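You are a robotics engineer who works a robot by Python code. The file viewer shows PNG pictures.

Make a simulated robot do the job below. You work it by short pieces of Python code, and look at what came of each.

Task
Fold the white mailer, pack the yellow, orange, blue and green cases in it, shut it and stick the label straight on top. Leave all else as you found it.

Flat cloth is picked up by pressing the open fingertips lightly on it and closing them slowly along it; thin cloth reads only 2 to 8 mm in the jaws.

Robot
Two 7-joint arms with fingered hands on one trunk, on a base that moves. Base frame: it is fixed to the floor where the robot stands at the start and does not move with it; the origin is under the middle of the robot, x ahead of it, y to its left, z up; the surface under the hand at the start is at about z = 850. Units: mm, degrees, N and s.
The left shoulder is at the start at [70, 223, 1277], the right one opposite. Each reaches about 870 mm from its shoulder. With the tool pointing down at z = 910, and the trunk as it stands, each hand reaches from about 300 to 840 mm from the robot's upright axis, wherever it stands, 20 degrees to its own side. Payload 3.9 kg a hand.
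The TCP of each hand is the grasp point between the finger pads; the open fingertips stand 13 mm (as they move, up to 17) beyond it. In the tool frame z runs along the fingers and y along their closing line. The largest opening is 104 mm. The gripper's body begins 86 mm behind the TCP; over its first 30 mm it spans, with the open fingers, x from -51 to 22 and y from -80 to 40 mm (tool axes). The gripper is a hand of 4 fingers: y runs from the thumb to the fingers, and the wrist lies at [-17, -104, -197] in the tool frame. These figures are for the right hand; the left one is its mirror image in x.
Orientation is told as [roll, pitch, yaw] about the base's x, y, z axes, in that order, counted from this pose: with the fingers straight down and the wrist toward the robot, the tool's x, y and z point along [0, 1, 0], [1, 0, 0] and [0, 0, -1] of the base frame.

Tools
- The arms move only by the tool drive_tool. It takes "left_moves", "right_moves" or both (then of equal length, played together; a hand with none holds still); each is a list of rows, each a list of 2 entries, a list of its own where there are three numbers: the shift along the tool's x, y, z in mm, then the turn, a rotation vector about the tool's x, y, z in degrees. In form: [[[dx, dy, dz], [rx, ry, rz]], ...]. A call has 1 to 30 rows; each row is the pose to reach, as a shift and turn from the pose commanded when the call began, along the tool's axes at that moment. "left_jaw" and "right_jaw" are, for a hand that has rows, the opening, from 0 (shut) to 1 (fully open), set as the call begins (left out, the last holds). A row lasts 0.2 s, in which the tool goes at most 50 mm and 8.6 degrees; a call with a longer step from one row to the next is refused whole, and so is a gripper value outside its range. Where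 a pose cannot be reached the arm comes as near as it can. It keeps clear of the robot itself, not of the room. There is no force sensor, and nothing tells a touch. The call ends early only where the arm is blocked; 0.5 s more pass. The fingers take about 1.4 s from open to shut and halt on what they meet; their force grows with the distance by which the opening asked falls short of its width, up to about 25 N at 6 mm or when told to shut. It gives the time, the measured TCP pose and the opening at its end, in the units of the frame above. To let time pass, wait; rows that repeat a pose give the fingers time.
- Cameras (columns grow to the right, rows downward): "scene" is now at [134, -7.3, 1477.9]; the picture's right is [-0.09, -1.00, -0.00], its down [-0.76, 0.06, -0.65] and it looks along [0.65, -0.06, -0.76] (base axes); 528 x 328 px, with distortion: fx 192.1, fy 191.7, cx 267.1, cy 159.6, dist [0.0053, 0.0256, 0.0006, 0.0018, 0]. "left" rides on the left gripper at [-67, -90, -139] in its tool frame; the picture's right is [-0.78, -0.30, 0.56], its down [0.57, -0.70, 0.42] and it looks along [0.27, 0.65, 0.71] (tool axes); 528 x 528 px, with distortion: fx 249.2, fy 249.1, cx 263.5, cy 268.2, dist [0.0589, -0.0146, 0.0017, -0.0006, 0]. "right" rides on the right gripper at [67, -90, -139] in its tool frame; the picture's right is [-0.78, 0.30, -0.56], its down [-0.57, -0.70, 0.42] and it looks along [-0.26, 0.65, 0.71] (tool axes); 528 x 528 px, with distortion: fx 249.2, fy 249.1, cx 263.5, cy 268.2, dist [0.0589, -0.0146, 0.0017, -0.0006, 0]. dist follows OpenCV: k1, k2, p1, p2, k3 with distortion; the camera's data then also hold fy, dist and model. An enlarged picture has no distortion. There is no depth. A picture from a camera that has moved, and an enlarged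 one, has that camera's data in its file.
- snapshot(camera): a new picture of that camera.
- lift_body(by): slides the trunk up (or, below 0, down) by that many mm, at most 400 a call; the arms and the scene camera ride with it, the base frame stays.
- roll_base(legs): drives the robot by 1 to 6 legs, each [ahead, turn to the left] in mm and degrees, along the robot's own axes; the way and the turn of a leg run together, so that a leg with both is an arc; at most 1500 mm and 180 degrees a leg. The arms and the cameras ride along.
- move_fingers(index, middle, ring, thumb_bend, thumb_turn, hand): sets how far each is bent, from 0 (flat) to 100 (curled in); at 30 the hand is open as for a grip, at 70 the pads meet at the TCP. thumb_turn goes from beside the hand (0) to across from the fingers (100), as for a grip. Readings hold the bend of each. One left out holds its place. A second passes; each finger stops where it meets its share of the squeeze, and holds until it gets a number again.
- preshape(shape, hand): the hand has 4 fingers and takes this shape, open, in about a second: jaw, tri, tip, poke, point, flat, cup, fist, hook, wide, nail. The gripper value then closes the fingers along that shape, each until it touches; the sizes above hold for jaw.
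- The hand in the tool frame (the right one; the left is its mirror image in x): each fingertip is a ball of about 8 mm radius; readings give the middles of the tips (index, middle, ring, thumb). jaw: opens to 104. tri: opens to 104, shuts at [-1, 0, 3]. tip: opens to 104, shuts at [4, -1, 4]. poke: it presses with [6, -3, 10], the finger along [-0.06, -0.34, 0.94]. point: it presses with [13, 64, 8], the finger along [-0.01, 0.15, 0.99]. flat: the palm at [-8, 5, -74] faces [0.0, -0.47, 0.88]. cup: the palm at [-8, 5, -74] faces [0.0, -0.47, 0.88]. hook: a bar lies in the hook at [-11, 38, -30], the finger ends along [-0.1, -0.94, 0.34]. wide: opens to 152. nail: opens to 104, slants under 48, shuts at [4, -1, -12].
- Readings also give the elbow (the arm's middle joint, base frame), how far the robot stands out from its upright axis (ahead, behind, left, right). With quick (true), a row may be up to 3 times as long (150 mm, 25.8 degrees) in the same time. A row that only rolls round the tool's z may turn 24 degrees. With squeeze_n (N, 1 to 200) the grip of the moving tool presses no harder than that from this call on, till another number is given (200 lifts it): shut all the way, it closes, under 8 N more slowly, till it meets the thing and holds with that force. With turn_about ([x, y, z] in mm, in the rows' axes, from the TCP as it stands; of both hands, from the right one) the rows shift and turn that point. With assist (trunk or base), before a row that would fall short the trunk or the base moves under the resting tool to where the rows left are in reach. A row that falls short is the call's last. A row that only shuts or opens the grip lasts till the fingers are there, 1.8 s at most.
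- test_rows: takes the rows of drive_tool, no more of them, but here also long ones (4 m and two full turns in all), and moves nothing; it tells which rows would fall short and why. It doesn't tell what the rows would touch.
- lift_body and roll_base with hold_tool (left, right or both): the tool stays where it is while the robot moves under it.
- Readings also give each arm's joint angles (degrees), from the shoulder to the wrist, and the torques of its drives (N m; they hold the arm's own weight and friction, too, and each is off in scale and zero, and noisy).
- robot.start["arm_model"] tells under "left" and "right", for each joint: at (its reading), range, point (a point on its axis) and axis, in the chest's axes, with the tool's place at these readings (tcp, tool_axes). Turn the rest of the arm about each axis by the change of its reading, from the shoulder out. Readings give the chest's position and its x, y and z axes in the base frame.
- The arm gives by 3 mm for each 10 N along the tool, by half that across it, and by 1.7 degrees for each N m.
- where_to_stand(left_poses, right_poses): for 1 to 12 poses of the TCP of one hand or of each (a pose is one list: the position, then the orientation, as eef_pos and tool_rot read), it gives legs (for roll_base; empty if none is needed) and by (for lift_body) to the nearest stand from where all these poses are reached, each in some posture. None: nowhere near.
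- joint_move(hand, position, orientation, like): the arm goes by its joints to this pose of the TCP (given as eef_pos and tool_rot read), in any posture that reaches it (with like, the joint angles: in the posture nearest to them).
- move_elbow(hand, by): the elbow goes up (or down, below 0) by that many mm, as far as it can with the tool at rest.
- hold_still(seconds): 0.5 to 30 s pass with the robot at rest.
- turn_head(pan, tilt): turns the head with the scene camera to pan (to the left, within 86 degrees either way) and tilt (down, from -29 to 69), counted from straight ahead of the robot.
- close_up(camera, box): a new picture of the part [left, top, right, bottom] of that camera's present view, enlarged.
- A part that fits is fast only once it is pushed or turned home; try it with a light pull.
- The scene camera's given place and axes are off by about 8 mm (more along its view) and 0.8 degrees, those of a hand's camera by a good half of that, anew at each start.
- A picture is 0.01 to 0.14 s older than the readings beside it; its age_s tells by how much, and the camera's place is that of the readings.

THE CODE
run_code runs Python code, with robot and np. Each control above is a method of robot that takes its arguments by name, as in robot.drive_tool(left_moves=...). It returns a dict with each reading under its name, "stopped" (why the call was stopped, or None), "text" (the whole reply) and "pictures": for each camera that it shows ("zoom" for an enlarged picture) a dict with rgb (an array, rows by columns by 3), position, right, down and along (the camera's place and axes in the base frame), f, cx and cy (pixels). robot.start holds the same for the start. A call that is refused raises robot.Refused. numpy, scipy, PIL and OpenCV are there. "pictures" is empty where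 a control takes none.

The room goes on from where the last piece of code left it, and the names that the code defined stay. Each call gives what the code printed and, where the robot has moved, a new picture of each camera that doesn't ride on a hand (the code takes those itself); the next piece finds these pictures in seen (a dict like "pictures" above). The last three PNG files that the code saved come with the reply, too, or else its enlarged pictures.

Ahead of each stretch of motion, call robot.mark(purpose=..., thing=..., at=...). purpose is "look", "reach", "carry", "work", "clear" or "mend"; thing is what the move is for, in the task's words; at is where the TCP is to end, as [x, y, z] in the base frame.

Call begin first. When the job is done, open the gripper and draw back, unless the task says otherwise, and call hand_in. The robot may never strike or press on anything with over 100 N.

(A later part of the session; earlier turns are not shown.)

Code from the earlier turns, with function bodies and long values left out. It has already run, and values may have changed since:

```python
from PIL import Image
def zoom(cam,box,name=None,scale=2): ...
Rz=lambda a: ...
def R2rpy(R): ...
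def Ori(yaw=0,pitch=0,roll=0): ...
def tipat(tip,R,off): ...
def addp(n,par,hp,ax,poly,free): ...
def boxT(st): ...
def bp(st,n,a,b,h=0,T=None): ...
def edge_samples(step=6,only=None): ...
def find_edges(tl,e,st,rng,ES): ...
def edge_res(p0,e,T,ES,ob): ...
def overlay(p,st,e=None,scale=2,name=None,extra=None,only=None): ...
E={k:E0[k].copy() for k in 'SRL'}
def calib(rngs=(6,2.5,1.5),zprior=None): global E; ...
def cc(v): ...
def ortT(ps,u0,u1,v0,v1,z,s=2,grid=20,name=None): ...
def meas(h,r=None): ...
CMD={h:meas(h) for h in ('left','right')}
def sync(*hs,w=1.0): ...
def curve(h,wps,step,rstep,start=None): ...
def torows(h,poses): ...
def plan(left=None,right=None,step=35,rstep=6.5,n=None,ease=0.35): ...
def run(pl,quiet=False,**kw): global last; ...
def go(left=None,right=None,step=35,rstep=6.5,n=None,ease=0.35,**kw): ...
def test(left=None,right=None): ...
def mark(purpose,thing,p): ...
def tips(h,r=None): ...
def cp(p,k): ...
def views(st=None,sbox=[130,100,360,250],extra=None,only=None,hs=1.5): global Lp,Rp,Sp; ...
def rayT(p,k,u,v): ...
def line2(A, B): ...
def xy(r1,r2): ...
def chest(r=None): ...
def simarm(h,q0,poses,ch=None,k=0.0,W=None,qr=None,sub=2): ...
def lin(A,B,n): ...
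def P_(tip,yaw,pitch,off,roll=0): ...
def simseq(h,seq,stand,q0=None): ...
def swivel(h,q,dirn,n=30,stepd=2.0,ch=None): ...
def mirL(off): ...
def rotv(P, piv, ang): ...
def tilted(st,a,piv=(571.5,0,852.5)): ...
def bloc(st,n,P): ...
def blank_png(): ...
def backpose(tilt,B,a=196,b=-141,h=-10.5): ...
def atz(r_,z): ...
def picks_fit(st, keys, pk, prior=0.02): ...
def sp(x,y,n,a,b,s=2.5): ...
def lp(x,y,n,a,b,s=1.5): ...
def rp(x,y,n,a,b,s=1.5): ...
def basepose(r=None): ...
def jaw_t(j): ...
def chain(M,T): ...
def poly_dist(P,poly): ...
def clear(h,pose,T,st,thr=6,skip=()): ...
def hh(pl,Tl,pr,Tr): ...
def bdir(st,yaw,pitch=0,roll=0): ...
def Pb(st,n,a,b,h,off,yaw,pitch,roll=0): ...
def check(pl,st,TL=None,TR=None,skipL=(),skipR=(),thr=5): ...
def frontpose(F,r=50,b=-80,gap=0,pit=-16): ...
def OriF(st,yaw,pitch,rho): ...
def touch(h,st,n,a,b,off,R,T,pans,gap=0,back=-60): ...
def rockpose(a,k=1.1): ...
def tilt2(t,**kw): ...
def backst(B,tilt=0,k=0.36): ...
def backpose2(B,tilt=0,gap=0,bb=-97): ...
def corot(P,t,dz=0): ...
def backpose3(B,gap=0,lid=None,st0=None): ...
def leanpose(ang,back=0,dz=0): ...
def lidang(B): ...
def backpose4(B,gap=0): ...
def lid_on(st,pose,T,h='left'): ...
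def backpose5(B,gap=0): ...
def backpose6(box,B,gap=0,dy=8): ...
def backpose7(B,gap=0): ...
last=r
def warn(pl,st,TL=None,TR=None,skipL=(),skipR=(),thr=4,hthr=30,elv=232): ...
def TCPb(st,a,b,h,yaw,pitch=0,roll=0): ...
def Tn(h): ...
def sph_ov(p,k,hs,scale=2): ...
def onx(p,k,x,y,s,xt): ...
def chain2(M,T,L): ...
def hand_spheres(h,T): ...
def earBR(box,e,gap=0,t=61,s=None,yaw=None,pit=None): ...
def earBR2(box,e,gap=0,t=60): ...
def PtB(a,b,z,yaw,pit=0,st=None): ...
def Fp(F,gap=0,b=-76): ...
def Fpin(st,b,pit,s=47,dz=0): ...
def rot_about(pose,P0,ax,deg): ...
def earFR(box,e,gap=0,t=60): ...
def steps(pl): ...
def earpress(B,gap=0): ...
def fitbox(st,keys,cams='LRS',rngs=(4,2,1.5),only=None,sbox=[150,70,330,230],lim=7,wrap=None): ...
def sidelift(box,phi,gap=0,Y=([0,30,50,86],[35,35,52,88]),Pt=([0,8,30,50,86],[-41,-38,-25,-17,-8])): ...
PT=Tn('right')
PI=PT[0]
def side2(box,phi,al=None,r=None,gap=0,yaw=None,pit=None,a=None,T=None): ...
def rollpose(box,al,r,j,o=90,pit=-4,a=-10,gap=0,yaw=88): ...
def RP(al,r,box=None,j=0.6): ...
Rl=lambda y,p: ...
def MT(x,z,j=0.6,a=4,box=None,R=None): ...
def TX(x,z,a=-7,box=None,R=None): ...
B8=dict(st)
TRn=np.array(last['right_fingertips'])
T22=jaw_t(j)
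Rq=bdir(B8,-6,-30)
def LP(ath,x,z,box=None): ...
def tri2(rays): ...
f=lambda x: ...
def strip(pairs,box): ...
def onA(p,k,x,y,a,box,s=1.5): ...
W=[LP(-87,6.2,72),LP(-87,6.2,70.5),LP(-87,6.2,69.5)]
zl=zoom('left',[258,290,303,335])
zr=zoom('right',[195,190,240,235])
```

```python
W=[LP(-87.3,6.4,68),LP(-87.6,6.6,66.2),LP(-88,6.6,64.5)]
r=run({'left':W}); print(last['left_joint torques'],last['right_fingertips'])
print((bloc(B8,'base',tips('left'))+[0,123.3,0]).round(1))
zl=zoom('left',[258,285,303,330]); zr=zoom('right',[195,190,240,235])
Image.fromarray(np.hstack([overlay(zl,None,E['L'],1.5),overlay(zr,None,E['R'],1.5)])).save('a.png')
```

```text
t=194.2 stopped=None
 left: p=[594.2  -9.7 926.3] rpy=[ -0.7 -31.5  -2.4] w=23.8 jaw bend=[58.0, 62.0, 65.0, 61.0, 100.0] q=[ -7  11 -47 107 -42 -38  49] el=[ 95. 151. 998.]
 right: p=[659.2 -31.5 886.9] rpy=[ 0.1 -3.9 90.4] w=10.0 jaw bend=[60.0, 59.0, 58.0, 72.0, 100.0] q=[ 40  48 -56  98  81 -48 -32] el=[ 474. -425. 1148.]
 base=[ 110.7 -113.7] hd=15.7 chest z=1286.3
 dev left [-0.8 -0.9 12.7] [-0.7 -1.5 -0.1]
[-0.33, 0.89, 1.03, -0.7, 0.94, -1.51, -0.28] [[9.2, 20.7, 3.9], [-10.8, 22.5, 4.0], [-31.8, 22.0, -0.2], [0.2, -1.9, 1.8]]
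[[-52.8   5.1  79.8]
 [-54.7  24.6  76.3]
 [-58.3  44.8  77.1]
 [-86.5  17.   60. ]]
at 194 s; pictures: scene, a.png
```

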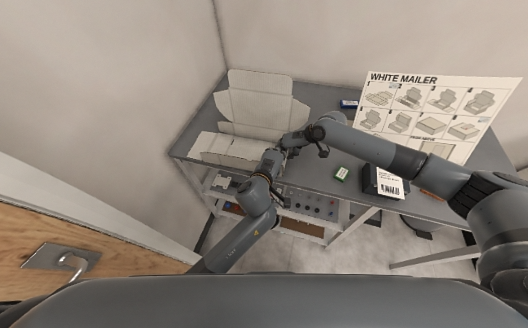

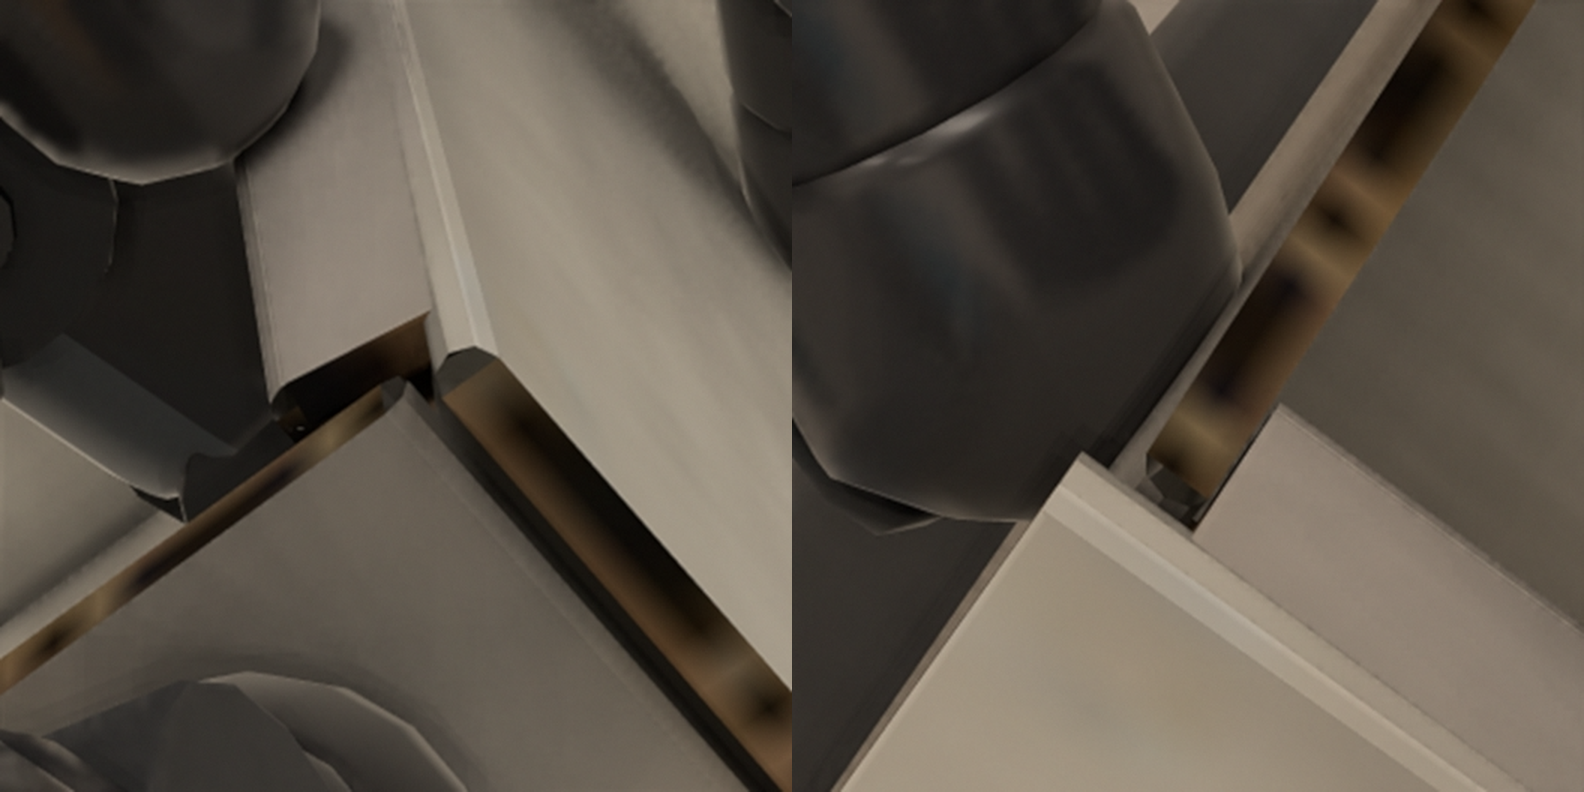

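```python
M3=np.diag([1,-1,1.]); MX=np.diag([-1,1,1.])
def swapLR(st):
    o={}
    for k,v in st.items():
        if k[0] in 'eosid' and k[-1] in 'LR': o[k[:-1]+('L' if k[-1]=='R' else 'R')]=v
        else: o[k]=v
    return o
def mirP(P,st):
    Rb=Rz(st['yaw']); c=np.array([st['u'],st['v'],st['z']]); Mw=Rb@M3@Rb.T
    return (c+Mw@(P[0]-c),Mw@P[1]@MX)
def mirF(fn,box,*a,**k):
    P,w,s=fn(swapLR(box),*a,**k); return mirP(P,box),w,swapLR(s)
B9=dict(B8,F=84,B=85,lid=0,tuck=0,sR=81,iR=99,oR=90,oL=0,sL=0,iL=0,eFL=0,eBL=-7)
def carry(P,b0,b1):
    Rr_=Rz(b1['yaw']-b0['yaw']); c0=np.array([b0['u'],b0['v'],b0['z']]); c1=np.array([b1['u'],b1['v'],b1['z']])
    return (c1+Rr_@(P[0]-c0),Rr_@P[1])
def leftseq(bx):
    W=[TCPb(bx,0,150,170,0,5),TCPb(bx,30,185,60,0,5),TCPb(bx,-30,70,60,0,5),TCPb(bx,-130,180,60,0,5),TCPb(bx,-100,70,60,0,5)]
    b=dict(bx,eFL=85,eBL=85)
    W+=[mirF(sidelift,b,0)[0],mirF(side2,b,26)[0],mirF(side2,b,45)[0],mirF(side2,b,88)[0],mirF(rollpose,b,75,43,0.6)[0],TCPb(bx,-8,121,35,-88,-4)]
    return W
for (u,v,y) in [(700,0,25),(710,-10,35),(720,-10,45),(720,0,55)]:
    bx=dict(B9,u=u,v=v,yaw=y); PR=carry(CMD['right'],B9,bx)
    o=simarm('right',last['right_joint angles'],lin(CMD['right'],PR,12),k=0.01,sub=1)
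    print((u,v,y),'R q',o[-1][0].round(),'el',o[-1][1].round(),round(o[-1][2]),clear('right',PR,TRn,None,30))
    W=leftseq(bx); q=last['left_joint angles']; A=CMD['left']
    for P in W:
        o=simarm('left',q,lin(A,P,8),k=0.01,sub=1); q=o[-1][0]; A=P; print('   ',P[0].round(),q.round(),o[-1][1].round(),round(max(x[2] for x in o)))
```

```text
(700, 0, 25) R q [ 48.  41. -45.  62. 102. -75. -82.] el [ 499. -376. 1164.] 0 {'table': 'mid3:25', 'sheet': 'wr6:33'}
    [ 636.  138. 1027.] [  25.    1.  -21.  105.   -8. -101.   35.] [ 265.  145. 1036.] 0
    [648. 183. 915.] [ 19.   5. -20.  94.  -6. -82.  35.] [ 230.  164. 1021.] 0
    [642.  51. 915.] [ 18.  -4. -33.  91. -17. -86.  46.] [ 235.  110. 1021.] 0
    [504. 110. 915.] [ -7.   7. -36. 122. -19. -88.  40.] [ 98. 138. 997.] 0
    [578.  21. 915.] [  8.  -3. -41. 103. -23. -90.  49.] [ 183.  101. 1004.] 0
    [494. 222. 788.] [-23.  20. -15.  86. -32.  25.  41.] [  -0.  180. 1024.] 0
    [489. 221. 877.] [-20.  56. -30. 115. -25. -11.  64.] [  -8.  324. 1116.] 0
    [531. 208. 927.] [ 15.  80. -57. 118.  -1.  -6.  63.] [  95.  405. 1223.] 0
    [608. 162. 956.] [  89.   64. -126.   93.    4.   28.   70.] [ 291.  364. 1342.] 0
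    [629.  99. 956.] [  94.   53. -128.   91.    3.   24.   79.] [ 335.  327. 1351.] 0
    [641. 108. 890.] [  83.   47. -124.   80.    4.   25.   73.] [ 348.  319. 1295.] 0
(710, -10, 35) R q [  66.   21.  -42.   16.   98.  -89. -108.] el [ 525. -253. 1208.] 5 {'table': 'mid3:25', 'sheet': 'wr6:-3'}
    [ 623.  115. 1027.] [  23.   -8.  -22.  103.  -22. -103.   40.] [ 260.   98. 1033.] 0
    [627. 161. 915.] [ 14.  -3. -20.  96. -19. -86.  42.] [ 217.  122. 1014.] 0
    [644.  31. 915.] [ 18. -12. -31.  85. -27. -88.  54.] [ 240.   71. 1028.] 0
    [497.  64. 915.] [ -9.  -2. -42. 117. -33. -92.  50.] [100.  88. 998.] 0
    [586. -10. 915.] [  8. -13. -41.  94. -33. -92.  57.] [ 193.   55. 1014.] 0
    [468. 173. 788.] [ -13.   48.  -43.   91. -116.  -32.  154.] [  18.  303. 1081.] 1
    [464. 171. 877.] [-22.  52. -38. 120. -46. -28.  82.] [ -21.  306. 1105.] 0
    [507. 165. 927.] [  2.  73. -49. 127. -11. -24.  67.] [  67.  388. 1180.] 0
    [591. 134. 956.] [ 106.   58. -141.  114.   74.   12.   18.] [ 311.  331. 1405.] 0
    [623.  76. 956.] [ 107.   47. -136.  108.   71.    7.   28.] [ 351.  292. 1401.] 0
    [633.  86. 890.] [  94.   44. -131.   98.   66.    8.   27.] [ 364.  297. 1339.] 0
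(720, -10, 45) R q [ 170.  147.  147.  144. -164. -115. -172.] el [ 299. -549. 1198.] 722 {'table': 'mid3:25', 'sheet': 'wr6:-2'}
    [ 613.   97. 1027.] [  21.  -16.  -22.  101.  -34. -105.   46.] [ 254.   58. 1038.] 0
    [609. 144. 915.] [ 11. -10. -20.  96. -30. -88.  49.] [ 208.   84. 1013.] 0
    [648.  19. 915.] [ 19. -19. -28.  79. -35. -90.  63.] [ 248.   41. 1039.] 0
    [498.  26. 915.] [-10. -10. -45. 110. -43. -95.  60.] [ 108.   47. 1005.] 0
    [598. -31. 915.] [ 10. -21. -38.  85. -40. -93.  66.] [ 209.   20. 1030.] 0
    [450. 128. 788.] [ -16.   41.  -50.   93. -100.  -44.  134.] [   7.  267. 1058.] 0
    [446. 126. 877.] [-25.  42. -45. 122. -55. -43.  82.] [ -32.  258. 1073.] 0
    [490. 127. 927.] [ -8.  57. -46. 132. -17. -42.  61.] [  35.  338. 1109.] 0
    [578. 111. 956.] [ 46.  69. -70. 122.  56. -30.  14.] [ 207.  396. 1228.] 0
    [619.  59. 956.] [ 52.  55. -71. 113.  58. -40.  14.] [ 269.  363. 1205.] 0
    [628.  71. 890.] [ 47.  50. -72. 104.  56. -35.   8.] [ 268.  348. 1173.] 0
(720, 0, 55) R q [ 170.  -23. -147.    2. -110.  -34. -172.] el [ 226.  -38. 1461.] 1139 {'table': 'mid3:25', 'sheet': 'cam:19'}
    [ 595.   87. 1027.] [  18.  -23.  -22.   99.  -45. -106.   51.] [ 244.   25. 1043.] 0
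    [584. 132. 915.] [  6. -15. -21.  97. -40. -91.  56.] [ 193.   52. 1015.] 0
    [644.  16. 915.] [ 20. -23. -25.  75. -42. -92.  71.] [ 251.   24. 1048.] 6
    [495.  -3. 915.] [-11. -16. -48. 104. -50. -98.  70.] [ 115.   18. 1015.] 2
    [604. -42. 915.] [ 13. -23. -37.  78. -43. -97.  77.] [ 224.   14. 1039.] 12
    [431.  89. 788.] [-13.  35. -62.  92. -89. -63. 124.] [  22.  244. 1039.] 0
    [427.  86. 877.] [-21.  37. -57. 121. -62. -62.  88.] [ -15.  241. 1054.] 0
    [470.  95. 927.] [-12.  46. -51. 133. -31. -55.  65.] [  24.  296. 1072.] 0
    [559.  95. 956.] [ 28.  62. -56. 127.  36. -43.  28.] [ 173.  381. 1164.] 0
    [609.  50. 956.] [ 39.  49. -60. 117.  42. -51.  25.] [ 244.  347. 1147.] 0
    [615.  64. 890.] [ 35.  46. -62. 108.  38. -44.  21.] [ 235.  335. 1123.] 0
at 194 s; pictures: none, as the robot has not moved
```

```python
pL=meas('left')[0]; RL=CMD['left'][1]
WL=[(pL+[-2,0,4],RL),(pL+[-8,4,35],RL),(np.array([560,70,1035.]),Ori(0,-14)),(np.array([525,160,1100.]),Ori(2,0))]
pR=CMD['right'][0]; RR=CMD['right'][1]
pl=plan(left=WL,step=32); n=len(pl['left'])
pl['right']=[(pR+[0,6,0],RR)]*3+lin((pR+[0,6,0],RR),(pR+[0,8,75],RR),n-3)
Tr=[TRn]*1+[jaw_t(.35)]+[jaw_t(.5)]*(n-2)
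steps(pl)
bad=warn(pl,dict(B9,F=88),TL=T22,TR=Tr,elv=238,hthr=8,skipL=('F','sR','iR','oR','eFR'),skipR=('sR','iR','oR','eFR','eBR'))
print(bad)
if bad==0:
    mark('clear','right wall of the mailer',pl['right'][-1][0])
    r=run(pl,right_jaw=0.5,squeeze_n=200)
    views(None,sbox=[160,80,360,230])
```

```text
left max step 31.3 4.4
right max step 9.4 0.0
left q [  16.   16.  -17.  138.   14. -110.   20.] el [ 205.  213. 1025.] max v 213 err 0 rows 11
right q [ 43.  51. -50. 105.  82. -54. -26.] el [ 478. -432. 1169.] max v -421 err 0 rows 11
0
t=197.4 stopped=None
 left: p=[ 526.2  161.  1099.8] rpy=[0.2 0.2 2. ] w=23.9 jaw bend=[62.0, 62.0, 61.0, 61.0, 100.0] q=[  17   16  -17  138   14 -110   20] el=[ 207.  215. 1024.]
 right: p=[662.  -23.8 960.7] rpy=[ 0.3 -4.  90.4] w=52.6 jaw bend=[50.0, 50.0, 50.0, 50.0, 100.0] q=[ 44  52 -52 105  83 -53 -26] el=[ 483. -434. 1171.]
 base=[ 110.7 -113.7] hd=15.7 chest z=1285.9
 dev left [ 1.2  1.  -0.2] [ 0.2  0.2 -0. ]
 dev right [ 2.2 -0.1 -1.4] [-0.   0.3  0. ]
at 197 s; pictures: scene, a.png, b.png
```

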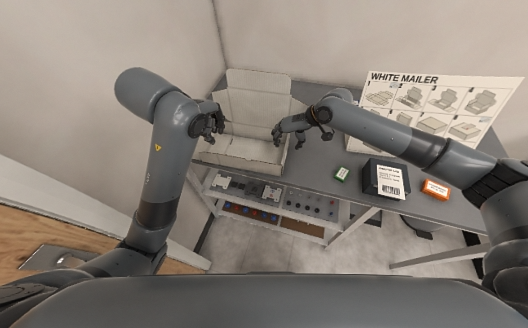

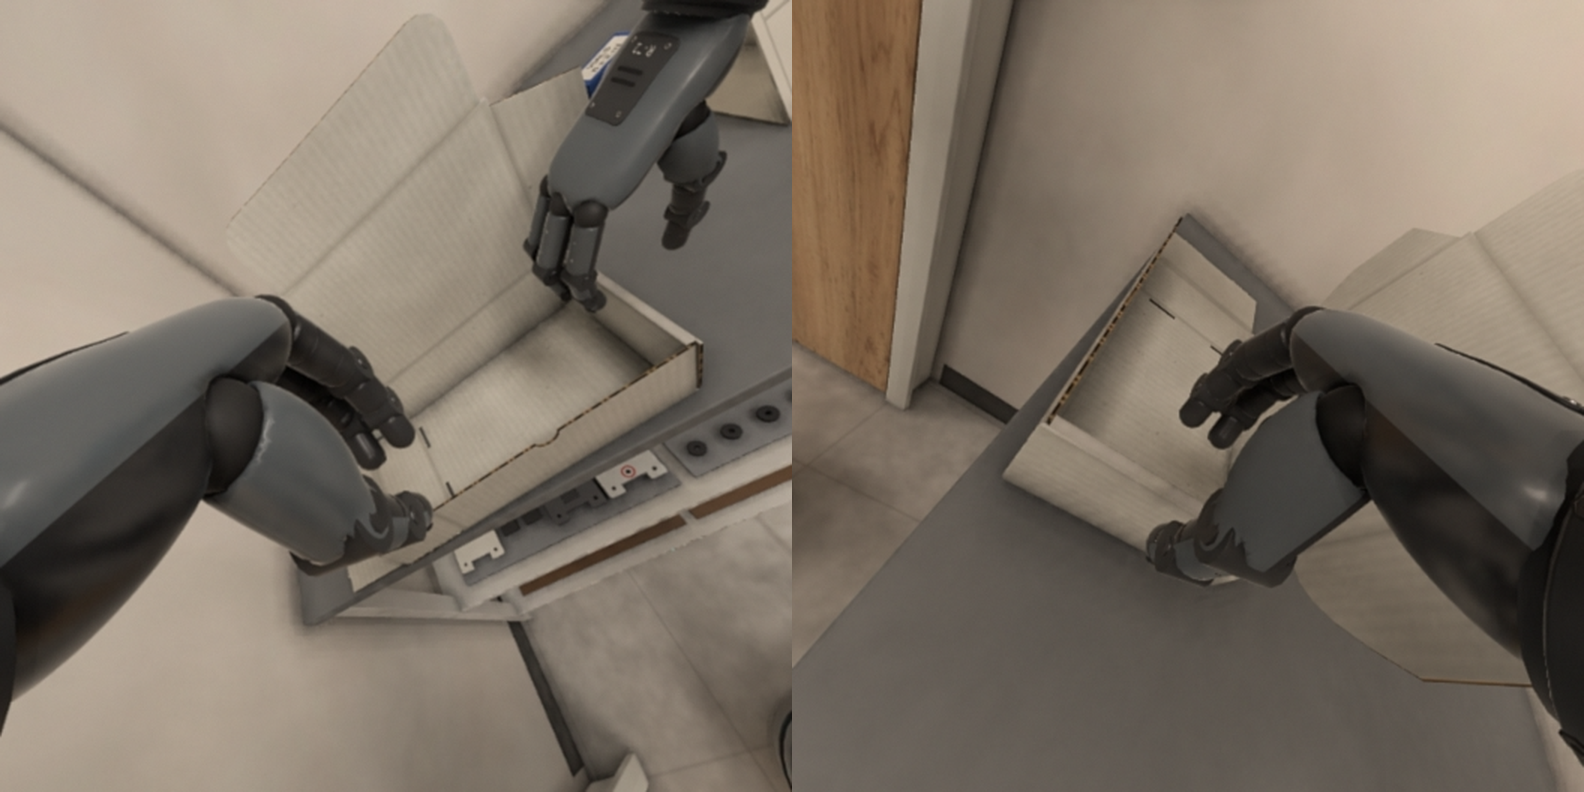

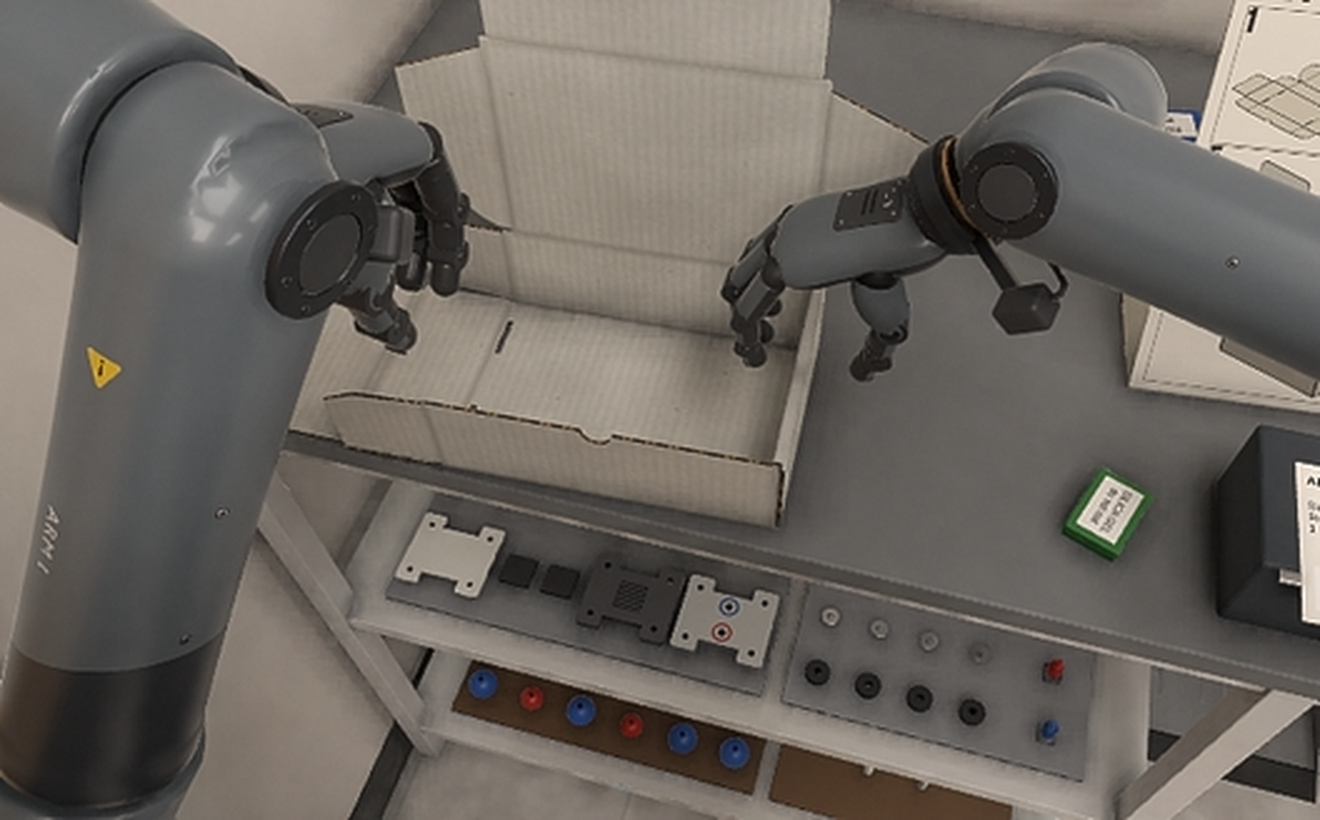

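```python
z=zoom('left',[380,180,470,270]); im=z['rgb'].astype(float); im=np.clip((im/im.max())**0.6*255,0,255).astype(np.uint8)
z2=zoom('scene',[262,125,306,178]); im2=z2['rgb'].astype(float); im2=np.clip((im2/im2.max())**0.7*255,0,255).astype(np.uint8)
a=Image.fromarray(im).resize((1056,1056),Image.LANCZOS); a.save('c.png')
st=fitbox(dict(B9,F=89,B=87,v=105),['u','v','yaw','B','lid','F','eFL','eBL','dL','dR','oR'],only=['base','F','B','lid','tuck','dR','dL','oL','iL','oR','eFL','eBL'],sbox=[160,40,360,230],rngs=(5,3,1.5))
views(st,sbox=[160,80,360,230],only=['base','F','B','lid','tuck','dR','dL','iL','oR','eFL','eBL'])
```

```text
{'u': 665.6, 'v': 107.2, 'yaw': 3.1, 'B': 83.2, 'lid': 2.3, 'F': 90.2, 'eFL': 0.7, 'eBL': -5.3, 'dL': 0.4, 'dR': 3.5, 'oR': 89.4} [22, 28, 117] 0.15
at 197 s; pictures: c.png, a.png, b.png
```

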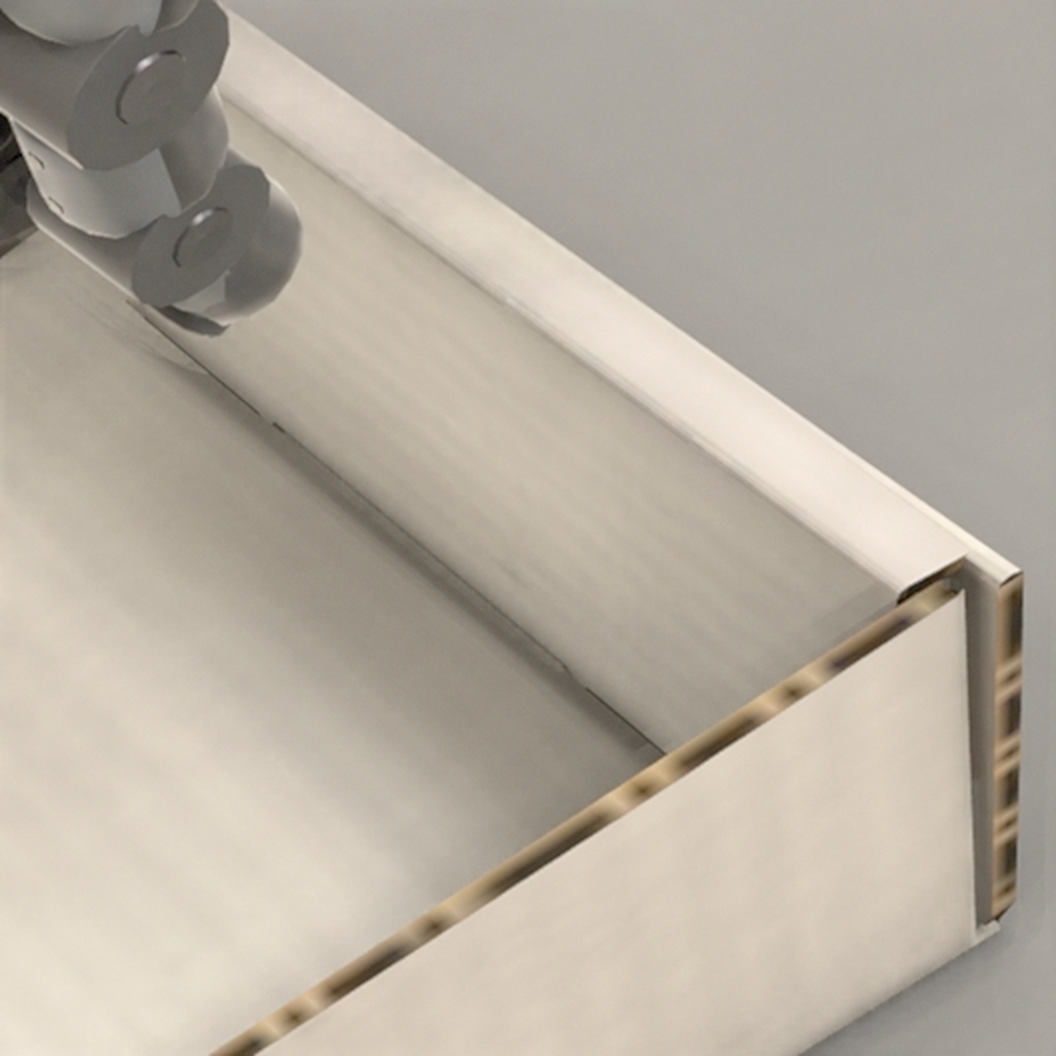

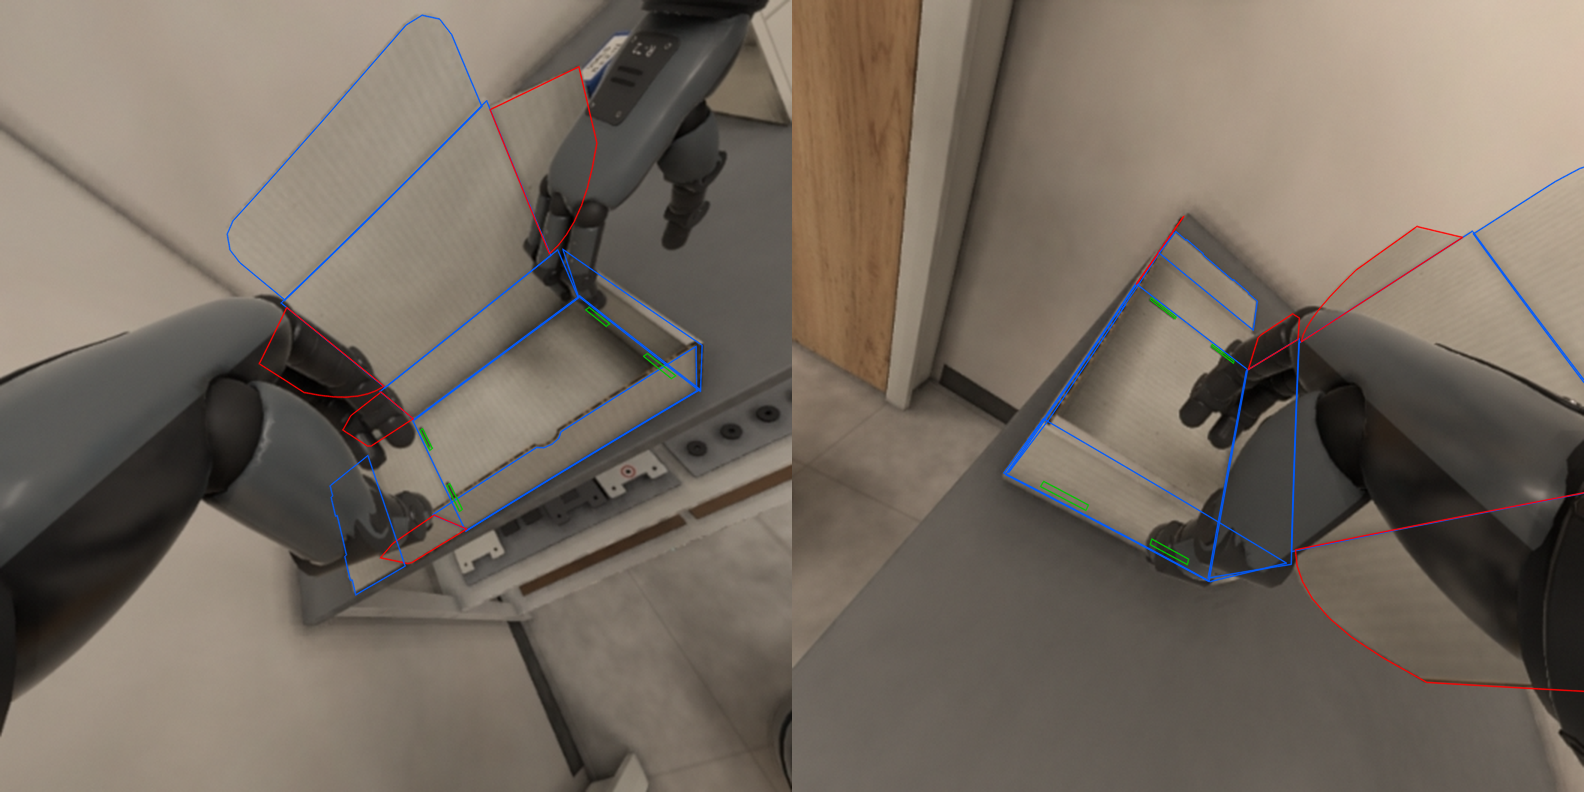

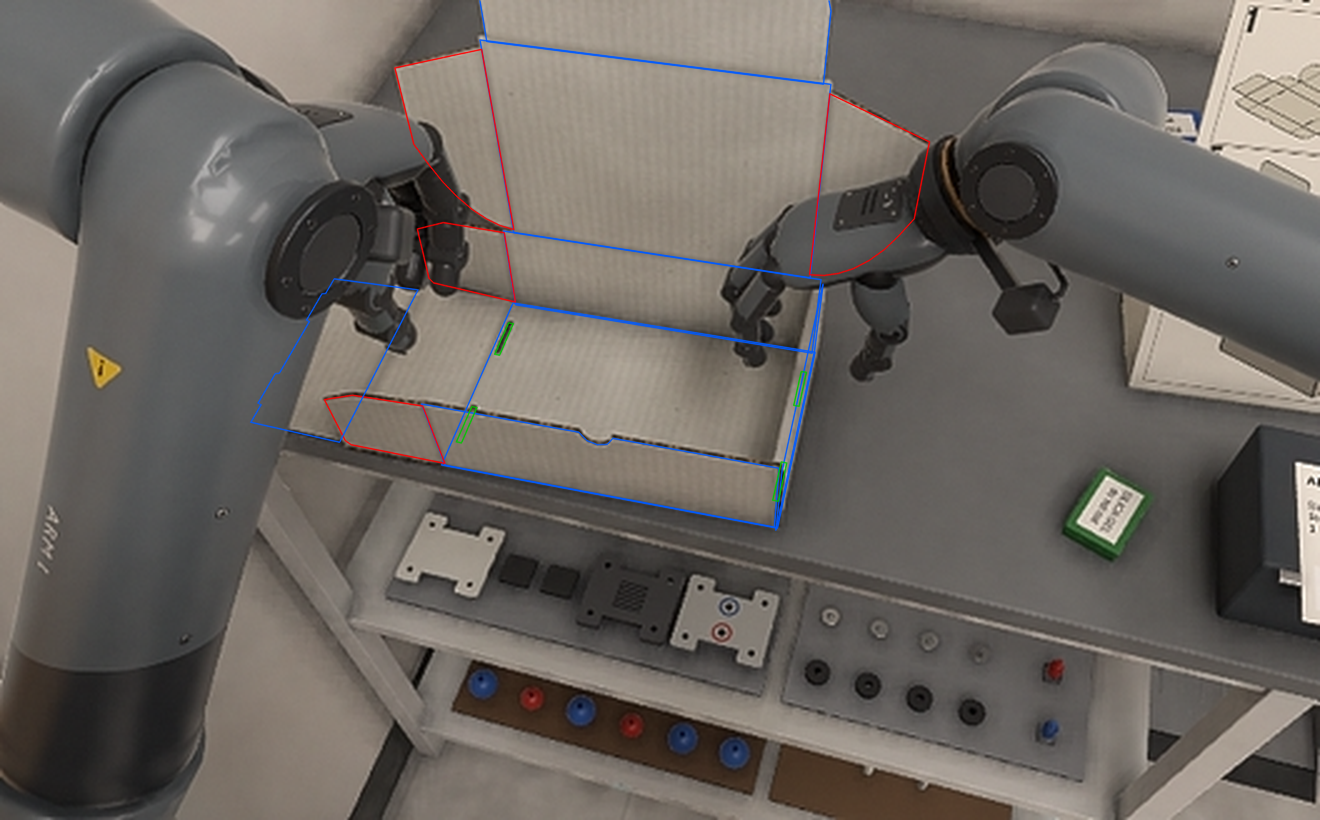

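```python
B10=dict(st,sR=85,iR=95,oR=90,eFR=90,eBR=90)
bF=-68
Pg=Fpin(B10,bF,12,s=45); Pg=(Pg[0]+bdir(B10,0)@np.array([0,1,0])*1.5,Pg[1])
WR=[(np.array([640,5,972.]),Ori(62,0)),(Pg[0]+[8,-6,68],bdir(B10,14,9)),(Pg[0]+[0,0,38],Pg[1]),Pg]
pl=plan(right=WR,step=30,rstep=7)
TL_=T22
print(warn(pl,B10,TL=TL_,TR=jaw_t(.4),hthr=25))
BT=dict(B10,u=715,v=35,yaw=85)
def boxat(f): return dict(B10,u=B10['u']+(BT['u']-B10['u'])*f,v=B10['v']+(BT['v']-B10['v'])*f,yaw=B10['yaw']+(BT['yaw']-B10['yaw'])*f)
o=simarm('right',last['right_joint angles'],pl['right'],k=0.01,sub=1); q=o[-1][0]
Cs=[carry(Pg,B10,boxat(f)) for f in np.linspace(0,1,15)[1:]]
o=simarm('right',q,Cs,k=0.01,sub=1)
for f_,x,P in list(zip(np.linspace(0,1,15)[1:],o,Cs))[::2]+[(1,o[-1],Cs[-1])]:
    print(P[0].round(),x[0].round(),x[1].round(),round(x[2]),clear('right',P,jaw_t(0),None,25),clear('left',CMD['left'],TL_,boxat(f_),30),hh(CMD['left'],TL_,P,jaw_t(0)))
Pp=mirP((LP(-87,5,80,dict(BT))[0],Rq),BT) if False else None
W=leftseq(BT); q=last['left_joint angles']; A=CMD['left']
for P in W[5:]:
    o=simarm('left',q,lin(A,P,10),k=0.01,sub=1); q=o[-1][0]; A=P; print('   ',P[0].round(),R2rpy(P[1]).round(),q.round(),o[-1][1].round(),round(max(x[2] for x in o)))
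```

```text
right q [ 36.  23. -62. 103.  18. -93.  84.] el [ 445. -323. 1076.] max v -321 err 0 rows 17
0
[601.  21. 899.] [ 36.  27. -61. 104.  20. -89.  77.] [ 449. -340. 1082.] 0 {} {} idx3-cam:49
[626.  -1. 899.] [ 36.  33. -59. 105.  26. -81.  64.] [ 456. -367. 1095.] 0 {} {} idx3-cam:84
[653. -20. 899.] [ 38.  38. -57. 103.  33. -73.  49.] [ 464. -385. 1111.] 0 {} {} idx3-cam:120
[681. -34. 899.] [ 40.  41. -56. 100.  42. -67.  33.] [ 473. -393. 1127.] 0 {} {} idx2-cam:156
[709. -44. 899.] [ 44.  41. -56.  93.  53. -62.  15.] [ 485. -389. 1142.] 0 {} {} idx2-cam:191
[737. -50. 899.] [ 48.  40. -56.  85.  64. -61.  -5.] [ 498. -375. 1155.] 0 {} {} idx2-cam:224
[764. -51. 899.] [ 53.  36. -55.  73.  74. -62. -26.] [ 510. -348. 1166.] 0 {} {} idx2-cam:256
[777. -51. 899.] [ 56.  33. -55.  66.  78. -64. -36.] [ 515. -329. 1172.] 0 {} {'dL': 'idx3:28'} idx2-cam:270
    [420. -33. 788.] [  0. -41.  50.] [-14.  -3. -66.  64. -88. -95. 121.] [  75.   62. 1004.] 0
    [418. -37. 877.] [  0. -25.  52.] [-20.  -1. -67.  94. -79. -94.  97.] [  39.   60. 1011.] 0
    [451.  -8. 927.] [  0. -19.  35.] [-18.   8. -64. 114. -66. -83.  75.] [  35.  107. 1006.] 0
    [529.  37. 956.] [ 0. -8. -1.] [ -3.  16. -45. 128. -13. -75.  31.] [ 104.  181. 1002.] 0
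    [593.  23. 956.] [-0. -4. -3.] [ 11.  11. -42. 115.  -4. -79.  30.] [ 183.  172. 1007.] 0
    [592.  38. 890.] [ 0. -4. -3.] [  7.  14. -43. 109.  -5. -68.  31.] [ 159.  183. 1005.] 0
at 197 s; pictures: none, as the robot has not moved
```

```python
def liftL(box,phi,al,r,yaw,pit,a=-20,gap=0):
    s=swapLR(dict(box,oL=phi,sL=al*.52,iL=al*.48))
    R=bdir(s,-yaw,pit); P,w=touch('right',s,'iR',a,-204.3-r,PI,R,PT,('iR','oR','sR'),gap,back=-60)
    return mirP(P,box),w,swapLR(s)
for (u,v,y) in [(715,60,75),(730,60,75),(725,50,70)]:
    bx=dict(B10,u=u,v=v,yaw=y,eFL=85,eBL=85)
    PR=carry(Pg,B10,bx); o=simarm('right',q if False else simarm('right',last['right_joint angles'],pl['right'],k=0.01,sub=1)[-1][0],lin(Pg,PR,14),k=0.01,sub=1)
    print((u,v,y),'R',PR[0].round(),o[-1][0].round(),o[-1][1].round())
    P0=liftL(bx,0,0,55,-y,-38)[0]
    W=[TCPb(bx,95,190,60,-y+10,5),TCPb(bx,-60,70,60,-y,5),(P0[0]+[-50,0,90],Ori(0,-25)),(P0[0]+[-45,0,-15],P0[1]),P0,liftL(bx,26,15,45,-y-3,-25)[0],liftL(bx,45,22,40,-y-6,-19)[0],liftL(bx,88,22,25,-88,-8)[0],mirF(rollpose,bx,75,43,0.6,a=0)[0],TCPb(bx,-8,121,35,-88,-4)]
    q_=last['left_joint angles']; A=CMD['left']
    for P in W:
        o=simarm('left',q_,lin(A,P,10),k=0.01,sub=1); q_=o[-1][0]; A=P; print('   ',P[0].round(),R2rpy(P[1]).round(),q_.round(),o[-1][1].round(),round(max(x[2] for x in o)))
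    print(robot.test_rows(left_moves=torows('left',W))['text'][:420].split('left fingertips')[0])
```

```text
(715, 60, 75) R [761. -35. 899.] [ 53.  35. -55.  73.  70. -62. -19.] [ 509. -340. 1162.]
    [554. 203. 915.] [-0.  5. 10.] [  3.  18. -21. 117.   7. -82.  22.] [ 135.  210. 1010.] 0
    [631.  20. 915.] [0. 5. 0.] [ 19.   5. -39.  99.   0. -81.  30.] [ 232.  152. 1019.] 0
    [358. 121. 875.] [  0. -25.   0.] [-57.  25. -27. 129. -45.  -7.  45.] [-141.  123. 1131.] 0
    [363. 121. 770.] [  0. -38.   0.] [-52.  -0. -16.  98. -37.  28.  23.] [ -80.   28. 1082.] 0
    [408. 121. 785.] [  0. -38.   0.] [-47.   1. -19. 100. -35.  20.  22.] [ -67.   44. 1066.] 0
    [420. 119. 883.] [ -0. -25.  -3.] [-42.  30. -32. 129. -29. -19.  36.] [ -93.  176. 1085.] 0
    [455. 113. 928.] [  0. -19.  -6.] [-27.  40. -36. 137. -14. -41.  34.] [ -36.  249. 1072.] 0
    [533.  99. 955.] [  0.  -8. -13.] [  3.  41. -39. 132.  13. -63.  29.] [ 107.  300. 1057.] 0
    [596.  79. 956.] [  0.  -4. -13.] [ 18.  34. -42. 120.  19. -69.  30.] [ 188.  284. 1055.] 0
    [594.  84. 890.] [  0.  -4. -13.] [ 14.  33. -45. 112.  15. -60.  29.] [ 170.  276. 1046.] 0
every row is in reach

(730, 60, 75) R [776. -35. 899.] [ 55.  32. -55.  68.  72. -62. -22.] [ 512. -327. 1165.]
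    [569. 203. 915.] [-0.  5. 10.] [  6.  18. -21. 114.   8. -81.  22.] [ 150.  211. 1012.] 0
    [646.  20. 915.] [0. 5. 0.] [ 22.   4. -38.  95.   1. -80.  30.] [ 244.  150. 1025.] 0
    [373. 121. 875.] [  0. -25.   0.] [-54.  26. -28. 128. -43. -10.  44.] [-131.  135. 1119.] 0
    [378. 121. 770.] [  0. -38.   0.] [-50.  -0. -16.  98. -37.  26.  23.] [ -73.   31. 1075.] 0
    [423. 121. 785.] [  0. -38.   0.] [-44.   1. -19. 100. -34.  18.  22.] [ -58.   47. 1058.] 0
    [435. 119. 883.] [ -0. -25.  -3.] [-38.  29. -32. 128. -28. -21.  35.] [ -80.  181. 1075.] 0
    [470. 113. 928.] [  0. -19.  -6.] [-23.  38. -36. 136. -12. -42.  33.] [ -21.  250. 1063.] 0
    [548.  99. 955.] [  0.  -8. -13.] [  6.  39. -39. 130.  14. -64.  28.] [ 121.  296. 1054.] 0
    [611.  79. 956.] [  0.  -4. -13.] [ 20.  32. -42. 117.  20. -69.  29.] [ 201.  279. 1056.] 0
    [609.  84. 890.] [  0.  -4. -13.] [ 16.  31. -45. 110.  16. -59.  28.] [ 183.  272. 1046.] 0
every row is in reach

(725, 50, 70) R [762. -49. 899.] [ 51.  37. -54.  76.  68. -61. -13.] [ 505. -354. 1159.]
    [577. 206. 915.] [-0.  5. 10.] [  7.  18. -20. 112.   8. -81.  22.] [ 157.  212. 1013.] 0
    [638.  17. 915.] [0. 5. 0.] [ 20.   4. -39.  97.   0. -81.  31.] [ 238.  150. 1022.] 0
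    [373. 134. 875.] [  0. -25.   0.] [-53.  27. -27. 129. -39. -10.  42.] [-130.  142. 1119.] 0
    [378. 134. 770.] [ -0. -38.   0.] [-48.   2. -16.  98. -34.  26.  22.] [ -76.   45. 1072.] 0
    [423. 134. 785.] [ -0. -38.   0.] [-43.   4. -19. 100. -31.  18.  22.] [ -60.   60. 1056.] 0
    [434. 130. 882.] [ -0. -25.  -3.] [-39.  30. -31. 128. -25. -21.  34.] [ -81.  187. 1077.] 0
    [468. 120. 928.] [  0. -19.  -6.] [-24.  39. -35. 136. -11. -41.  33.] [ -23.  253. 1067.] 0
    [547. 105. 955.] [ -0.  -8. -18.] [  8.  45. -39. 130.  22. -60.  25.] [ 122.  318. 1073.] 0
    [608.  79. 956.] [  0.  -4. -18.] [ 22.  37. -43. 118.  26. -66.  26.] [ 202.  298. 1070.] 0
    [607.  84. 890.] [  0.  -4. -18.] [ 18.  35. -46. 110.  21. -57.  25.] [ 186.  289. 1058.] 0
every row is in reach
at 197 s; pictures: scene
```

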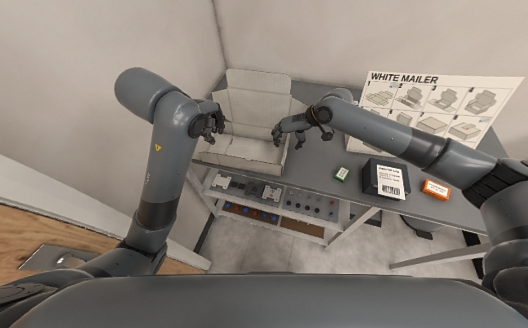

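```python
def tryopt(u,v,y,bF,ty,pit0,verbose=True,dzc=0):
    bx=dict(B10,u=u,v=v,yaw=y,eFL=85,eBL=85)
    Pg_=Fpin(B10,bF,12,s=45); PR=carry(Pg_,B10,bx)
    o=simarm('right',last['right_joint angles'],lin(CMD['right'],Pg_,14)+lin(Pg_,PR,14),k=0.01,sub=1)
    print((u,v,y,bF),'R',PR[0].round(),o[-1][0].round(),o[-1][1].round(),round(o[-1][2]))
    R0=Ori(ty,pit0); tip=bp(bx,'base',-20,272,-20); P0=(tipat(tip,R0,PI*[-1,1,1]),R0)
    W=[TCPb(bx,95,190,60,-y+12,5),TCPb(bx,-60,90,60,-y+5,5),(P0[0]+[-25,0,100],Ori(ty,pit0+8)),(P0[0]+[-25,0,0],P0[1]),P0,liftL(bx,26,15,48,ty-y,pit0)[0],liftL(bx,45,22,40,ty-y-2,-17)[0],liftL(bx,88,22,25,-88,-8)[0],mirF(rollpose,bx,75,43,0.6,a=0)[0],TCPb(bx,-8,121,35,-88,-4)]
    q_=last['left_joint angles']; A=CMD['left']
    for P in W:
        n=max(2,int(np.linalg.norm(P[0]-A[0])/25))
        o=simarm('left',q_,lin(A,P,n),k=0.01,sub=1); q_=o[-1][0]; A=P; print('   ',P[0].round(),R2rpy(P[1]).round(),q_.round(),o[-1][1].round(),round(max(x[2] for x in o)))
    return W
W=tryopt(770,45,82,0,8,-22)
W=tryopt(780,30,80,5,10,-22)
W=tryopt(775,60,88,10,12,-22)
```

```text
(770, 45, 82, 0) R [759. -36. 899.] [ 52.  33. -52.  71.  72. -65. -28.] [ 508. -334. 1157.] 0
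    [593. 167. 915.] [-0.  5. 12.] [ 10.  15. -26. 109.   3. -82.  28.] [ 175.  199. 1012.] 0
    [671.  -3. 915.] [0. 5. 5.] [ 27.  -0. -39.  87.  -2. -80.  37.] [ 270.  131. 1036.] 0
    [412.  68. 913.] [  0. -14.   8.] [-30.  33. -50. 136. -40. -55.  53.] [ -50.  208. 1061.] 0
    [412.  68. 813.] [  0. -22.   8.] [-35.  27. -42. 111. -70. -30.  81.] [ -66.  173. 1061.] 0
    [437.  68. 813.] [  0. -22.   8.] [-31.  25. -43. 110. -64. -31.  76.] [ -46.  172. 1047.] 0
    [465.  64. 887.] [  0. -22.   8.] [-26.  25. -46. 122. -49. -43.  59.] [ -27.  181. 1038.] 0
    [503.  60. 929.] [  0. -17.   6.] [-15.  23. -47. 128. -30. -59.  44.] [  34.  191. 1016.] 0
    [585.  61. 955.] [ 0. -8. -6.] [  8.  21. -40. 121.   2. -72.  29.] [ 156.  219. 1015.] 0
    [649.  49. 956.] [ 0. -4. -6.] [ 21.  15. -39. 106.   8. -74.  28.] [ 230.  204. 1030.] 0
    [647.  54. 890.] [ 0. -4. -6.] [ 17.  16. -41. 100.   5. -64.  29.] [ 210.  203. 1022.] 0
(780, 30, 80, 5) R [761. -49. 899.] [ 51.  35. -52.  73.  72. -65. -27.] [ 505. -345. 1156.] 0
    [607. 158. 915.] [-0.  5. 12.] [ 12.  14. -27. 107.   3. -82.  29.] [ 190.  197. 1014.] 0
    [680. -14. 915.] [0. 5. 5.] [ 29.  -1. -40.  84.  -2. -79.  38.] [ 279.  125. 1042.] 0
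    [423.  61. 913.] [  0. -14.  10.] [-26.  31. -52. 134. -41. -59.  55.] [ -32.  207. 1049.] 0
    [423.  61. 813.] [  0. -22.  10.] [-30.  29. -47. 110. -68. -37.  83.] [ -45.  189. 1051.] 0
    [448.  61. 813.] [  0. -22.  10.] [-26.  26. -47. 109. -64. -38.  79.] [ -26.  185. 1039.] 0
    [475.  56. 887.] [ -0. -22.  10.] [-23.  25. -49. 121. -50. -48.  62.] [  -8.  184. 1030.] 0
    [513.  51. 929.] [  0. -17.   8.] [-12.  20. -49. 125. -33. -62.  47.] [  49.  184. 1010.] 0
    [595.  53. 955.] [ 0. -8. -8.] [ 10.  20. -40. 119.   3. -71.  27.] [ 168.  218. 1017.] 0
    [660.  39. 956.] [ 0. -4. -8.] [ 23.  14. -39. 104.   9. -73.  27.] [ 241.  201. 1034.] 0
    [658.  43. 890.] [ 0. -4. -8.] [ 20.  15. -42.  97.   6. -63.  28.] [ 222.  199. 1025.] 0
(775, 60, 88, 10) R [762. -21. 899.] [ 55.  29. -53.  65.  75. -66. -37.] [ 512. -311. 1163.] 0
    [586. 163. 915.] [-0.  5. 12.] [  9.  15. -26. 111.   3. -83.  28.] [ 169.  198. 1010.] 0
    [682.   2. 915.] [0. 5. 5.] [ 28.  -0. -38.  85.  -1. -79.  37.] [ 278.  132. 1041.] 0
    [416.  50. 913.] [ -0. -14.  12.] [-26.  30. -55. 133. -45. -61.  58.] [ -33.  199. 1047.] 0
    [416.  50. 813.] [ -0. -22.  12.] [-28.  29. -51. 110. -69. -42.  87.] [ -40.  194. 1049.] 0
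    [441.  50. 813.] [ -0. -22.  12.] [-25.  27. -50. 108. -66. -42.  83.] [ -22.  189. 1037.] 0
    [470.  49. 887.] [ -0. -22.  12.] [-22.  25. -51. 120. -53. -51.  65.] [  -8.  184. 1029.] 0
    [508.  50. 929.] [  0. -17.  10.] [-13.  20. -50. 125. -35. -63.  49.] [  46.  180. 1010.] 0
    [589.  57. 955.] [-0. -8. -0.] [  7.  16. -41. 119.  -6. -74.  32.] [ 159.  195. 1008.] 0
    [654.  52. 956.] [-0. -4. -0.] [ 20.  11. -37. 104.   1. -76.  31.] [ 231.  183. 1025.] 0
    [652.  56. 890.] [ 0. -4.  0.] [ 16.  12. -40.  97.  -1. -66.  33.] [ 211.  184. 1017.] 0
at 197 s; pictures: none, as the robot has not moved
```

```python
bF=2
Pg=Fpin(B10,bF,12,s=43); Pg=(Pg[0]+bdir(B10,0)@np.array([0,1,0])*1.5,Pg[1])
WR=[(np.array([645,15,972.]),Ori(62,0)),(Pg[0]+[10,-14,68],bdir(B10,16,9)),(Pg[0]+[0,0,40],Pg[1]),Pg]
WL=[(np.array([555,200,1170.]),Ori(10,-15)),(np.array([580,215,1215.]),Ori(15,-25))]
pr=plan(right=WR,step=30,rstep=7)['right']; n=len(pr)
plf=plan(left=WL,step=25)['left']; print(n,len(plf))
pl={'left':plf+[plf[-1]]*(n-len(plf)),'right':pr}
bad=warn(pl,B10,TL=T22,TR=jaw_t(.35),hthr=30); print(bad)
BT=dict(B10,u=775,v=45,yaw=82)
for f_ in np.linspace(0,1,6):
    P=carry(Pg,B10,boxat(f_)); print(P[0].round(),clear('right',P,jaw_t(0),None,25),clear('left',plf[-1],T22,boxat(f_),30),hh(plf[-1],T22,P,jaw_t(0)))
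if bad==0:
    mark('reach','front wall of the mailer',Pg[0])
    r=run(pl,right_jaw=0.35)
    print(bloc(B10,'base',tips('right')).round(1))
    views(B10,sbox=[160,80,360,230],only=['base','F'])
```

```text
17 7
left q [ 24.  20. -12. 138.   3. -97.  27.] el [ 238.  241. 1048.] max v 241 err 0 rows 17
right q [ 43.  12. -64.  89.  18. -92.  86.] el [ 449. -255. 1084.] max v -253 err 0 rows 17
1
[586. 105. 897.] {} {} th3-wr6:95
[611.  71. 897.] {} {} th3-wr6:132
[642.  38. 897.] {} {} th3-cam:174
[679.  10. 897.] {} {} th3-cam:218
[719. -15. 897.] {} {} idx3-wr6:262
[762. -34. 897.] {} {} idx3-wr6:303
at 197 s; pictures: none, as the robot has not moved
```

```python
WL=[(np.array([555,188,1160.]),Ori(10,-15)),(np.array([580,200,1200.]),Ori(15,-25))]
plf=plan(left=WL,step=25)['left']
pl={'left':plf+[plf[-1]]*(n-len(plf)),'right':pr}
bad=warn(pl,B10,TL=T22,TR=jaw_t(.35),hthr=30,elv=236); print(bad)
if bad==0:
    mark('reach','front wall of the mailer',Pg[0])
    r=run(pl,right_jaw=0.35)
    print(bloc(B10,'base',tips('right')).round(1))
    views(B10,sbox=[160,80,360,230],only=['base','F'])
```

```text
left q [ 21.  20. -16. 139.  -0. -95.  28.] el [ 228.  235. 1041.] max v 235 err 0 rows 17
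right q [ 43.  12. -64.  89.  18. -92.  86.] el [ 449. -255. 1084.] max v -253 err 0 rows 17
0
t=201.3 stopped=None
 left: p=[ 582.   199.4 1198.7] rpy=[  0.1 -24.6  14.7] w=23.9 jaw bend=[62.0, 62.0, 61.0, 61.0, 100.0] q=[ 22  18 -16 138  -1 -96  27] el=[ 235.  229. 1038.]
 right: p=[584.9 104.7 895.7] rpy=[-0.1 11.9  3.1] w=37.7 jaw bend=[56.0, 56.0, 56.0, 55.0, 100.0] q=[ 44  13 -66  90  20 -92  87] el=[ 456. -255. 1088.]
 base=[ 110.7 -113.7] hd=15.7 chest z=1285.9
 dev left [ 2.  -0.6 -1.3] [-0.   0.4 -0.3]
 dev right [-0.8 -0.2 -1.6] [-0.1 -0.1  0. ]
[[ -54.7   10.4   32.4]
 [ -55.7   -8.8   32.2]
 [ -54.7  -29.9   35.6]
 [-106.5    1.5   43.9]]
at 201 s; pictures: scene, a.png, b.png
```

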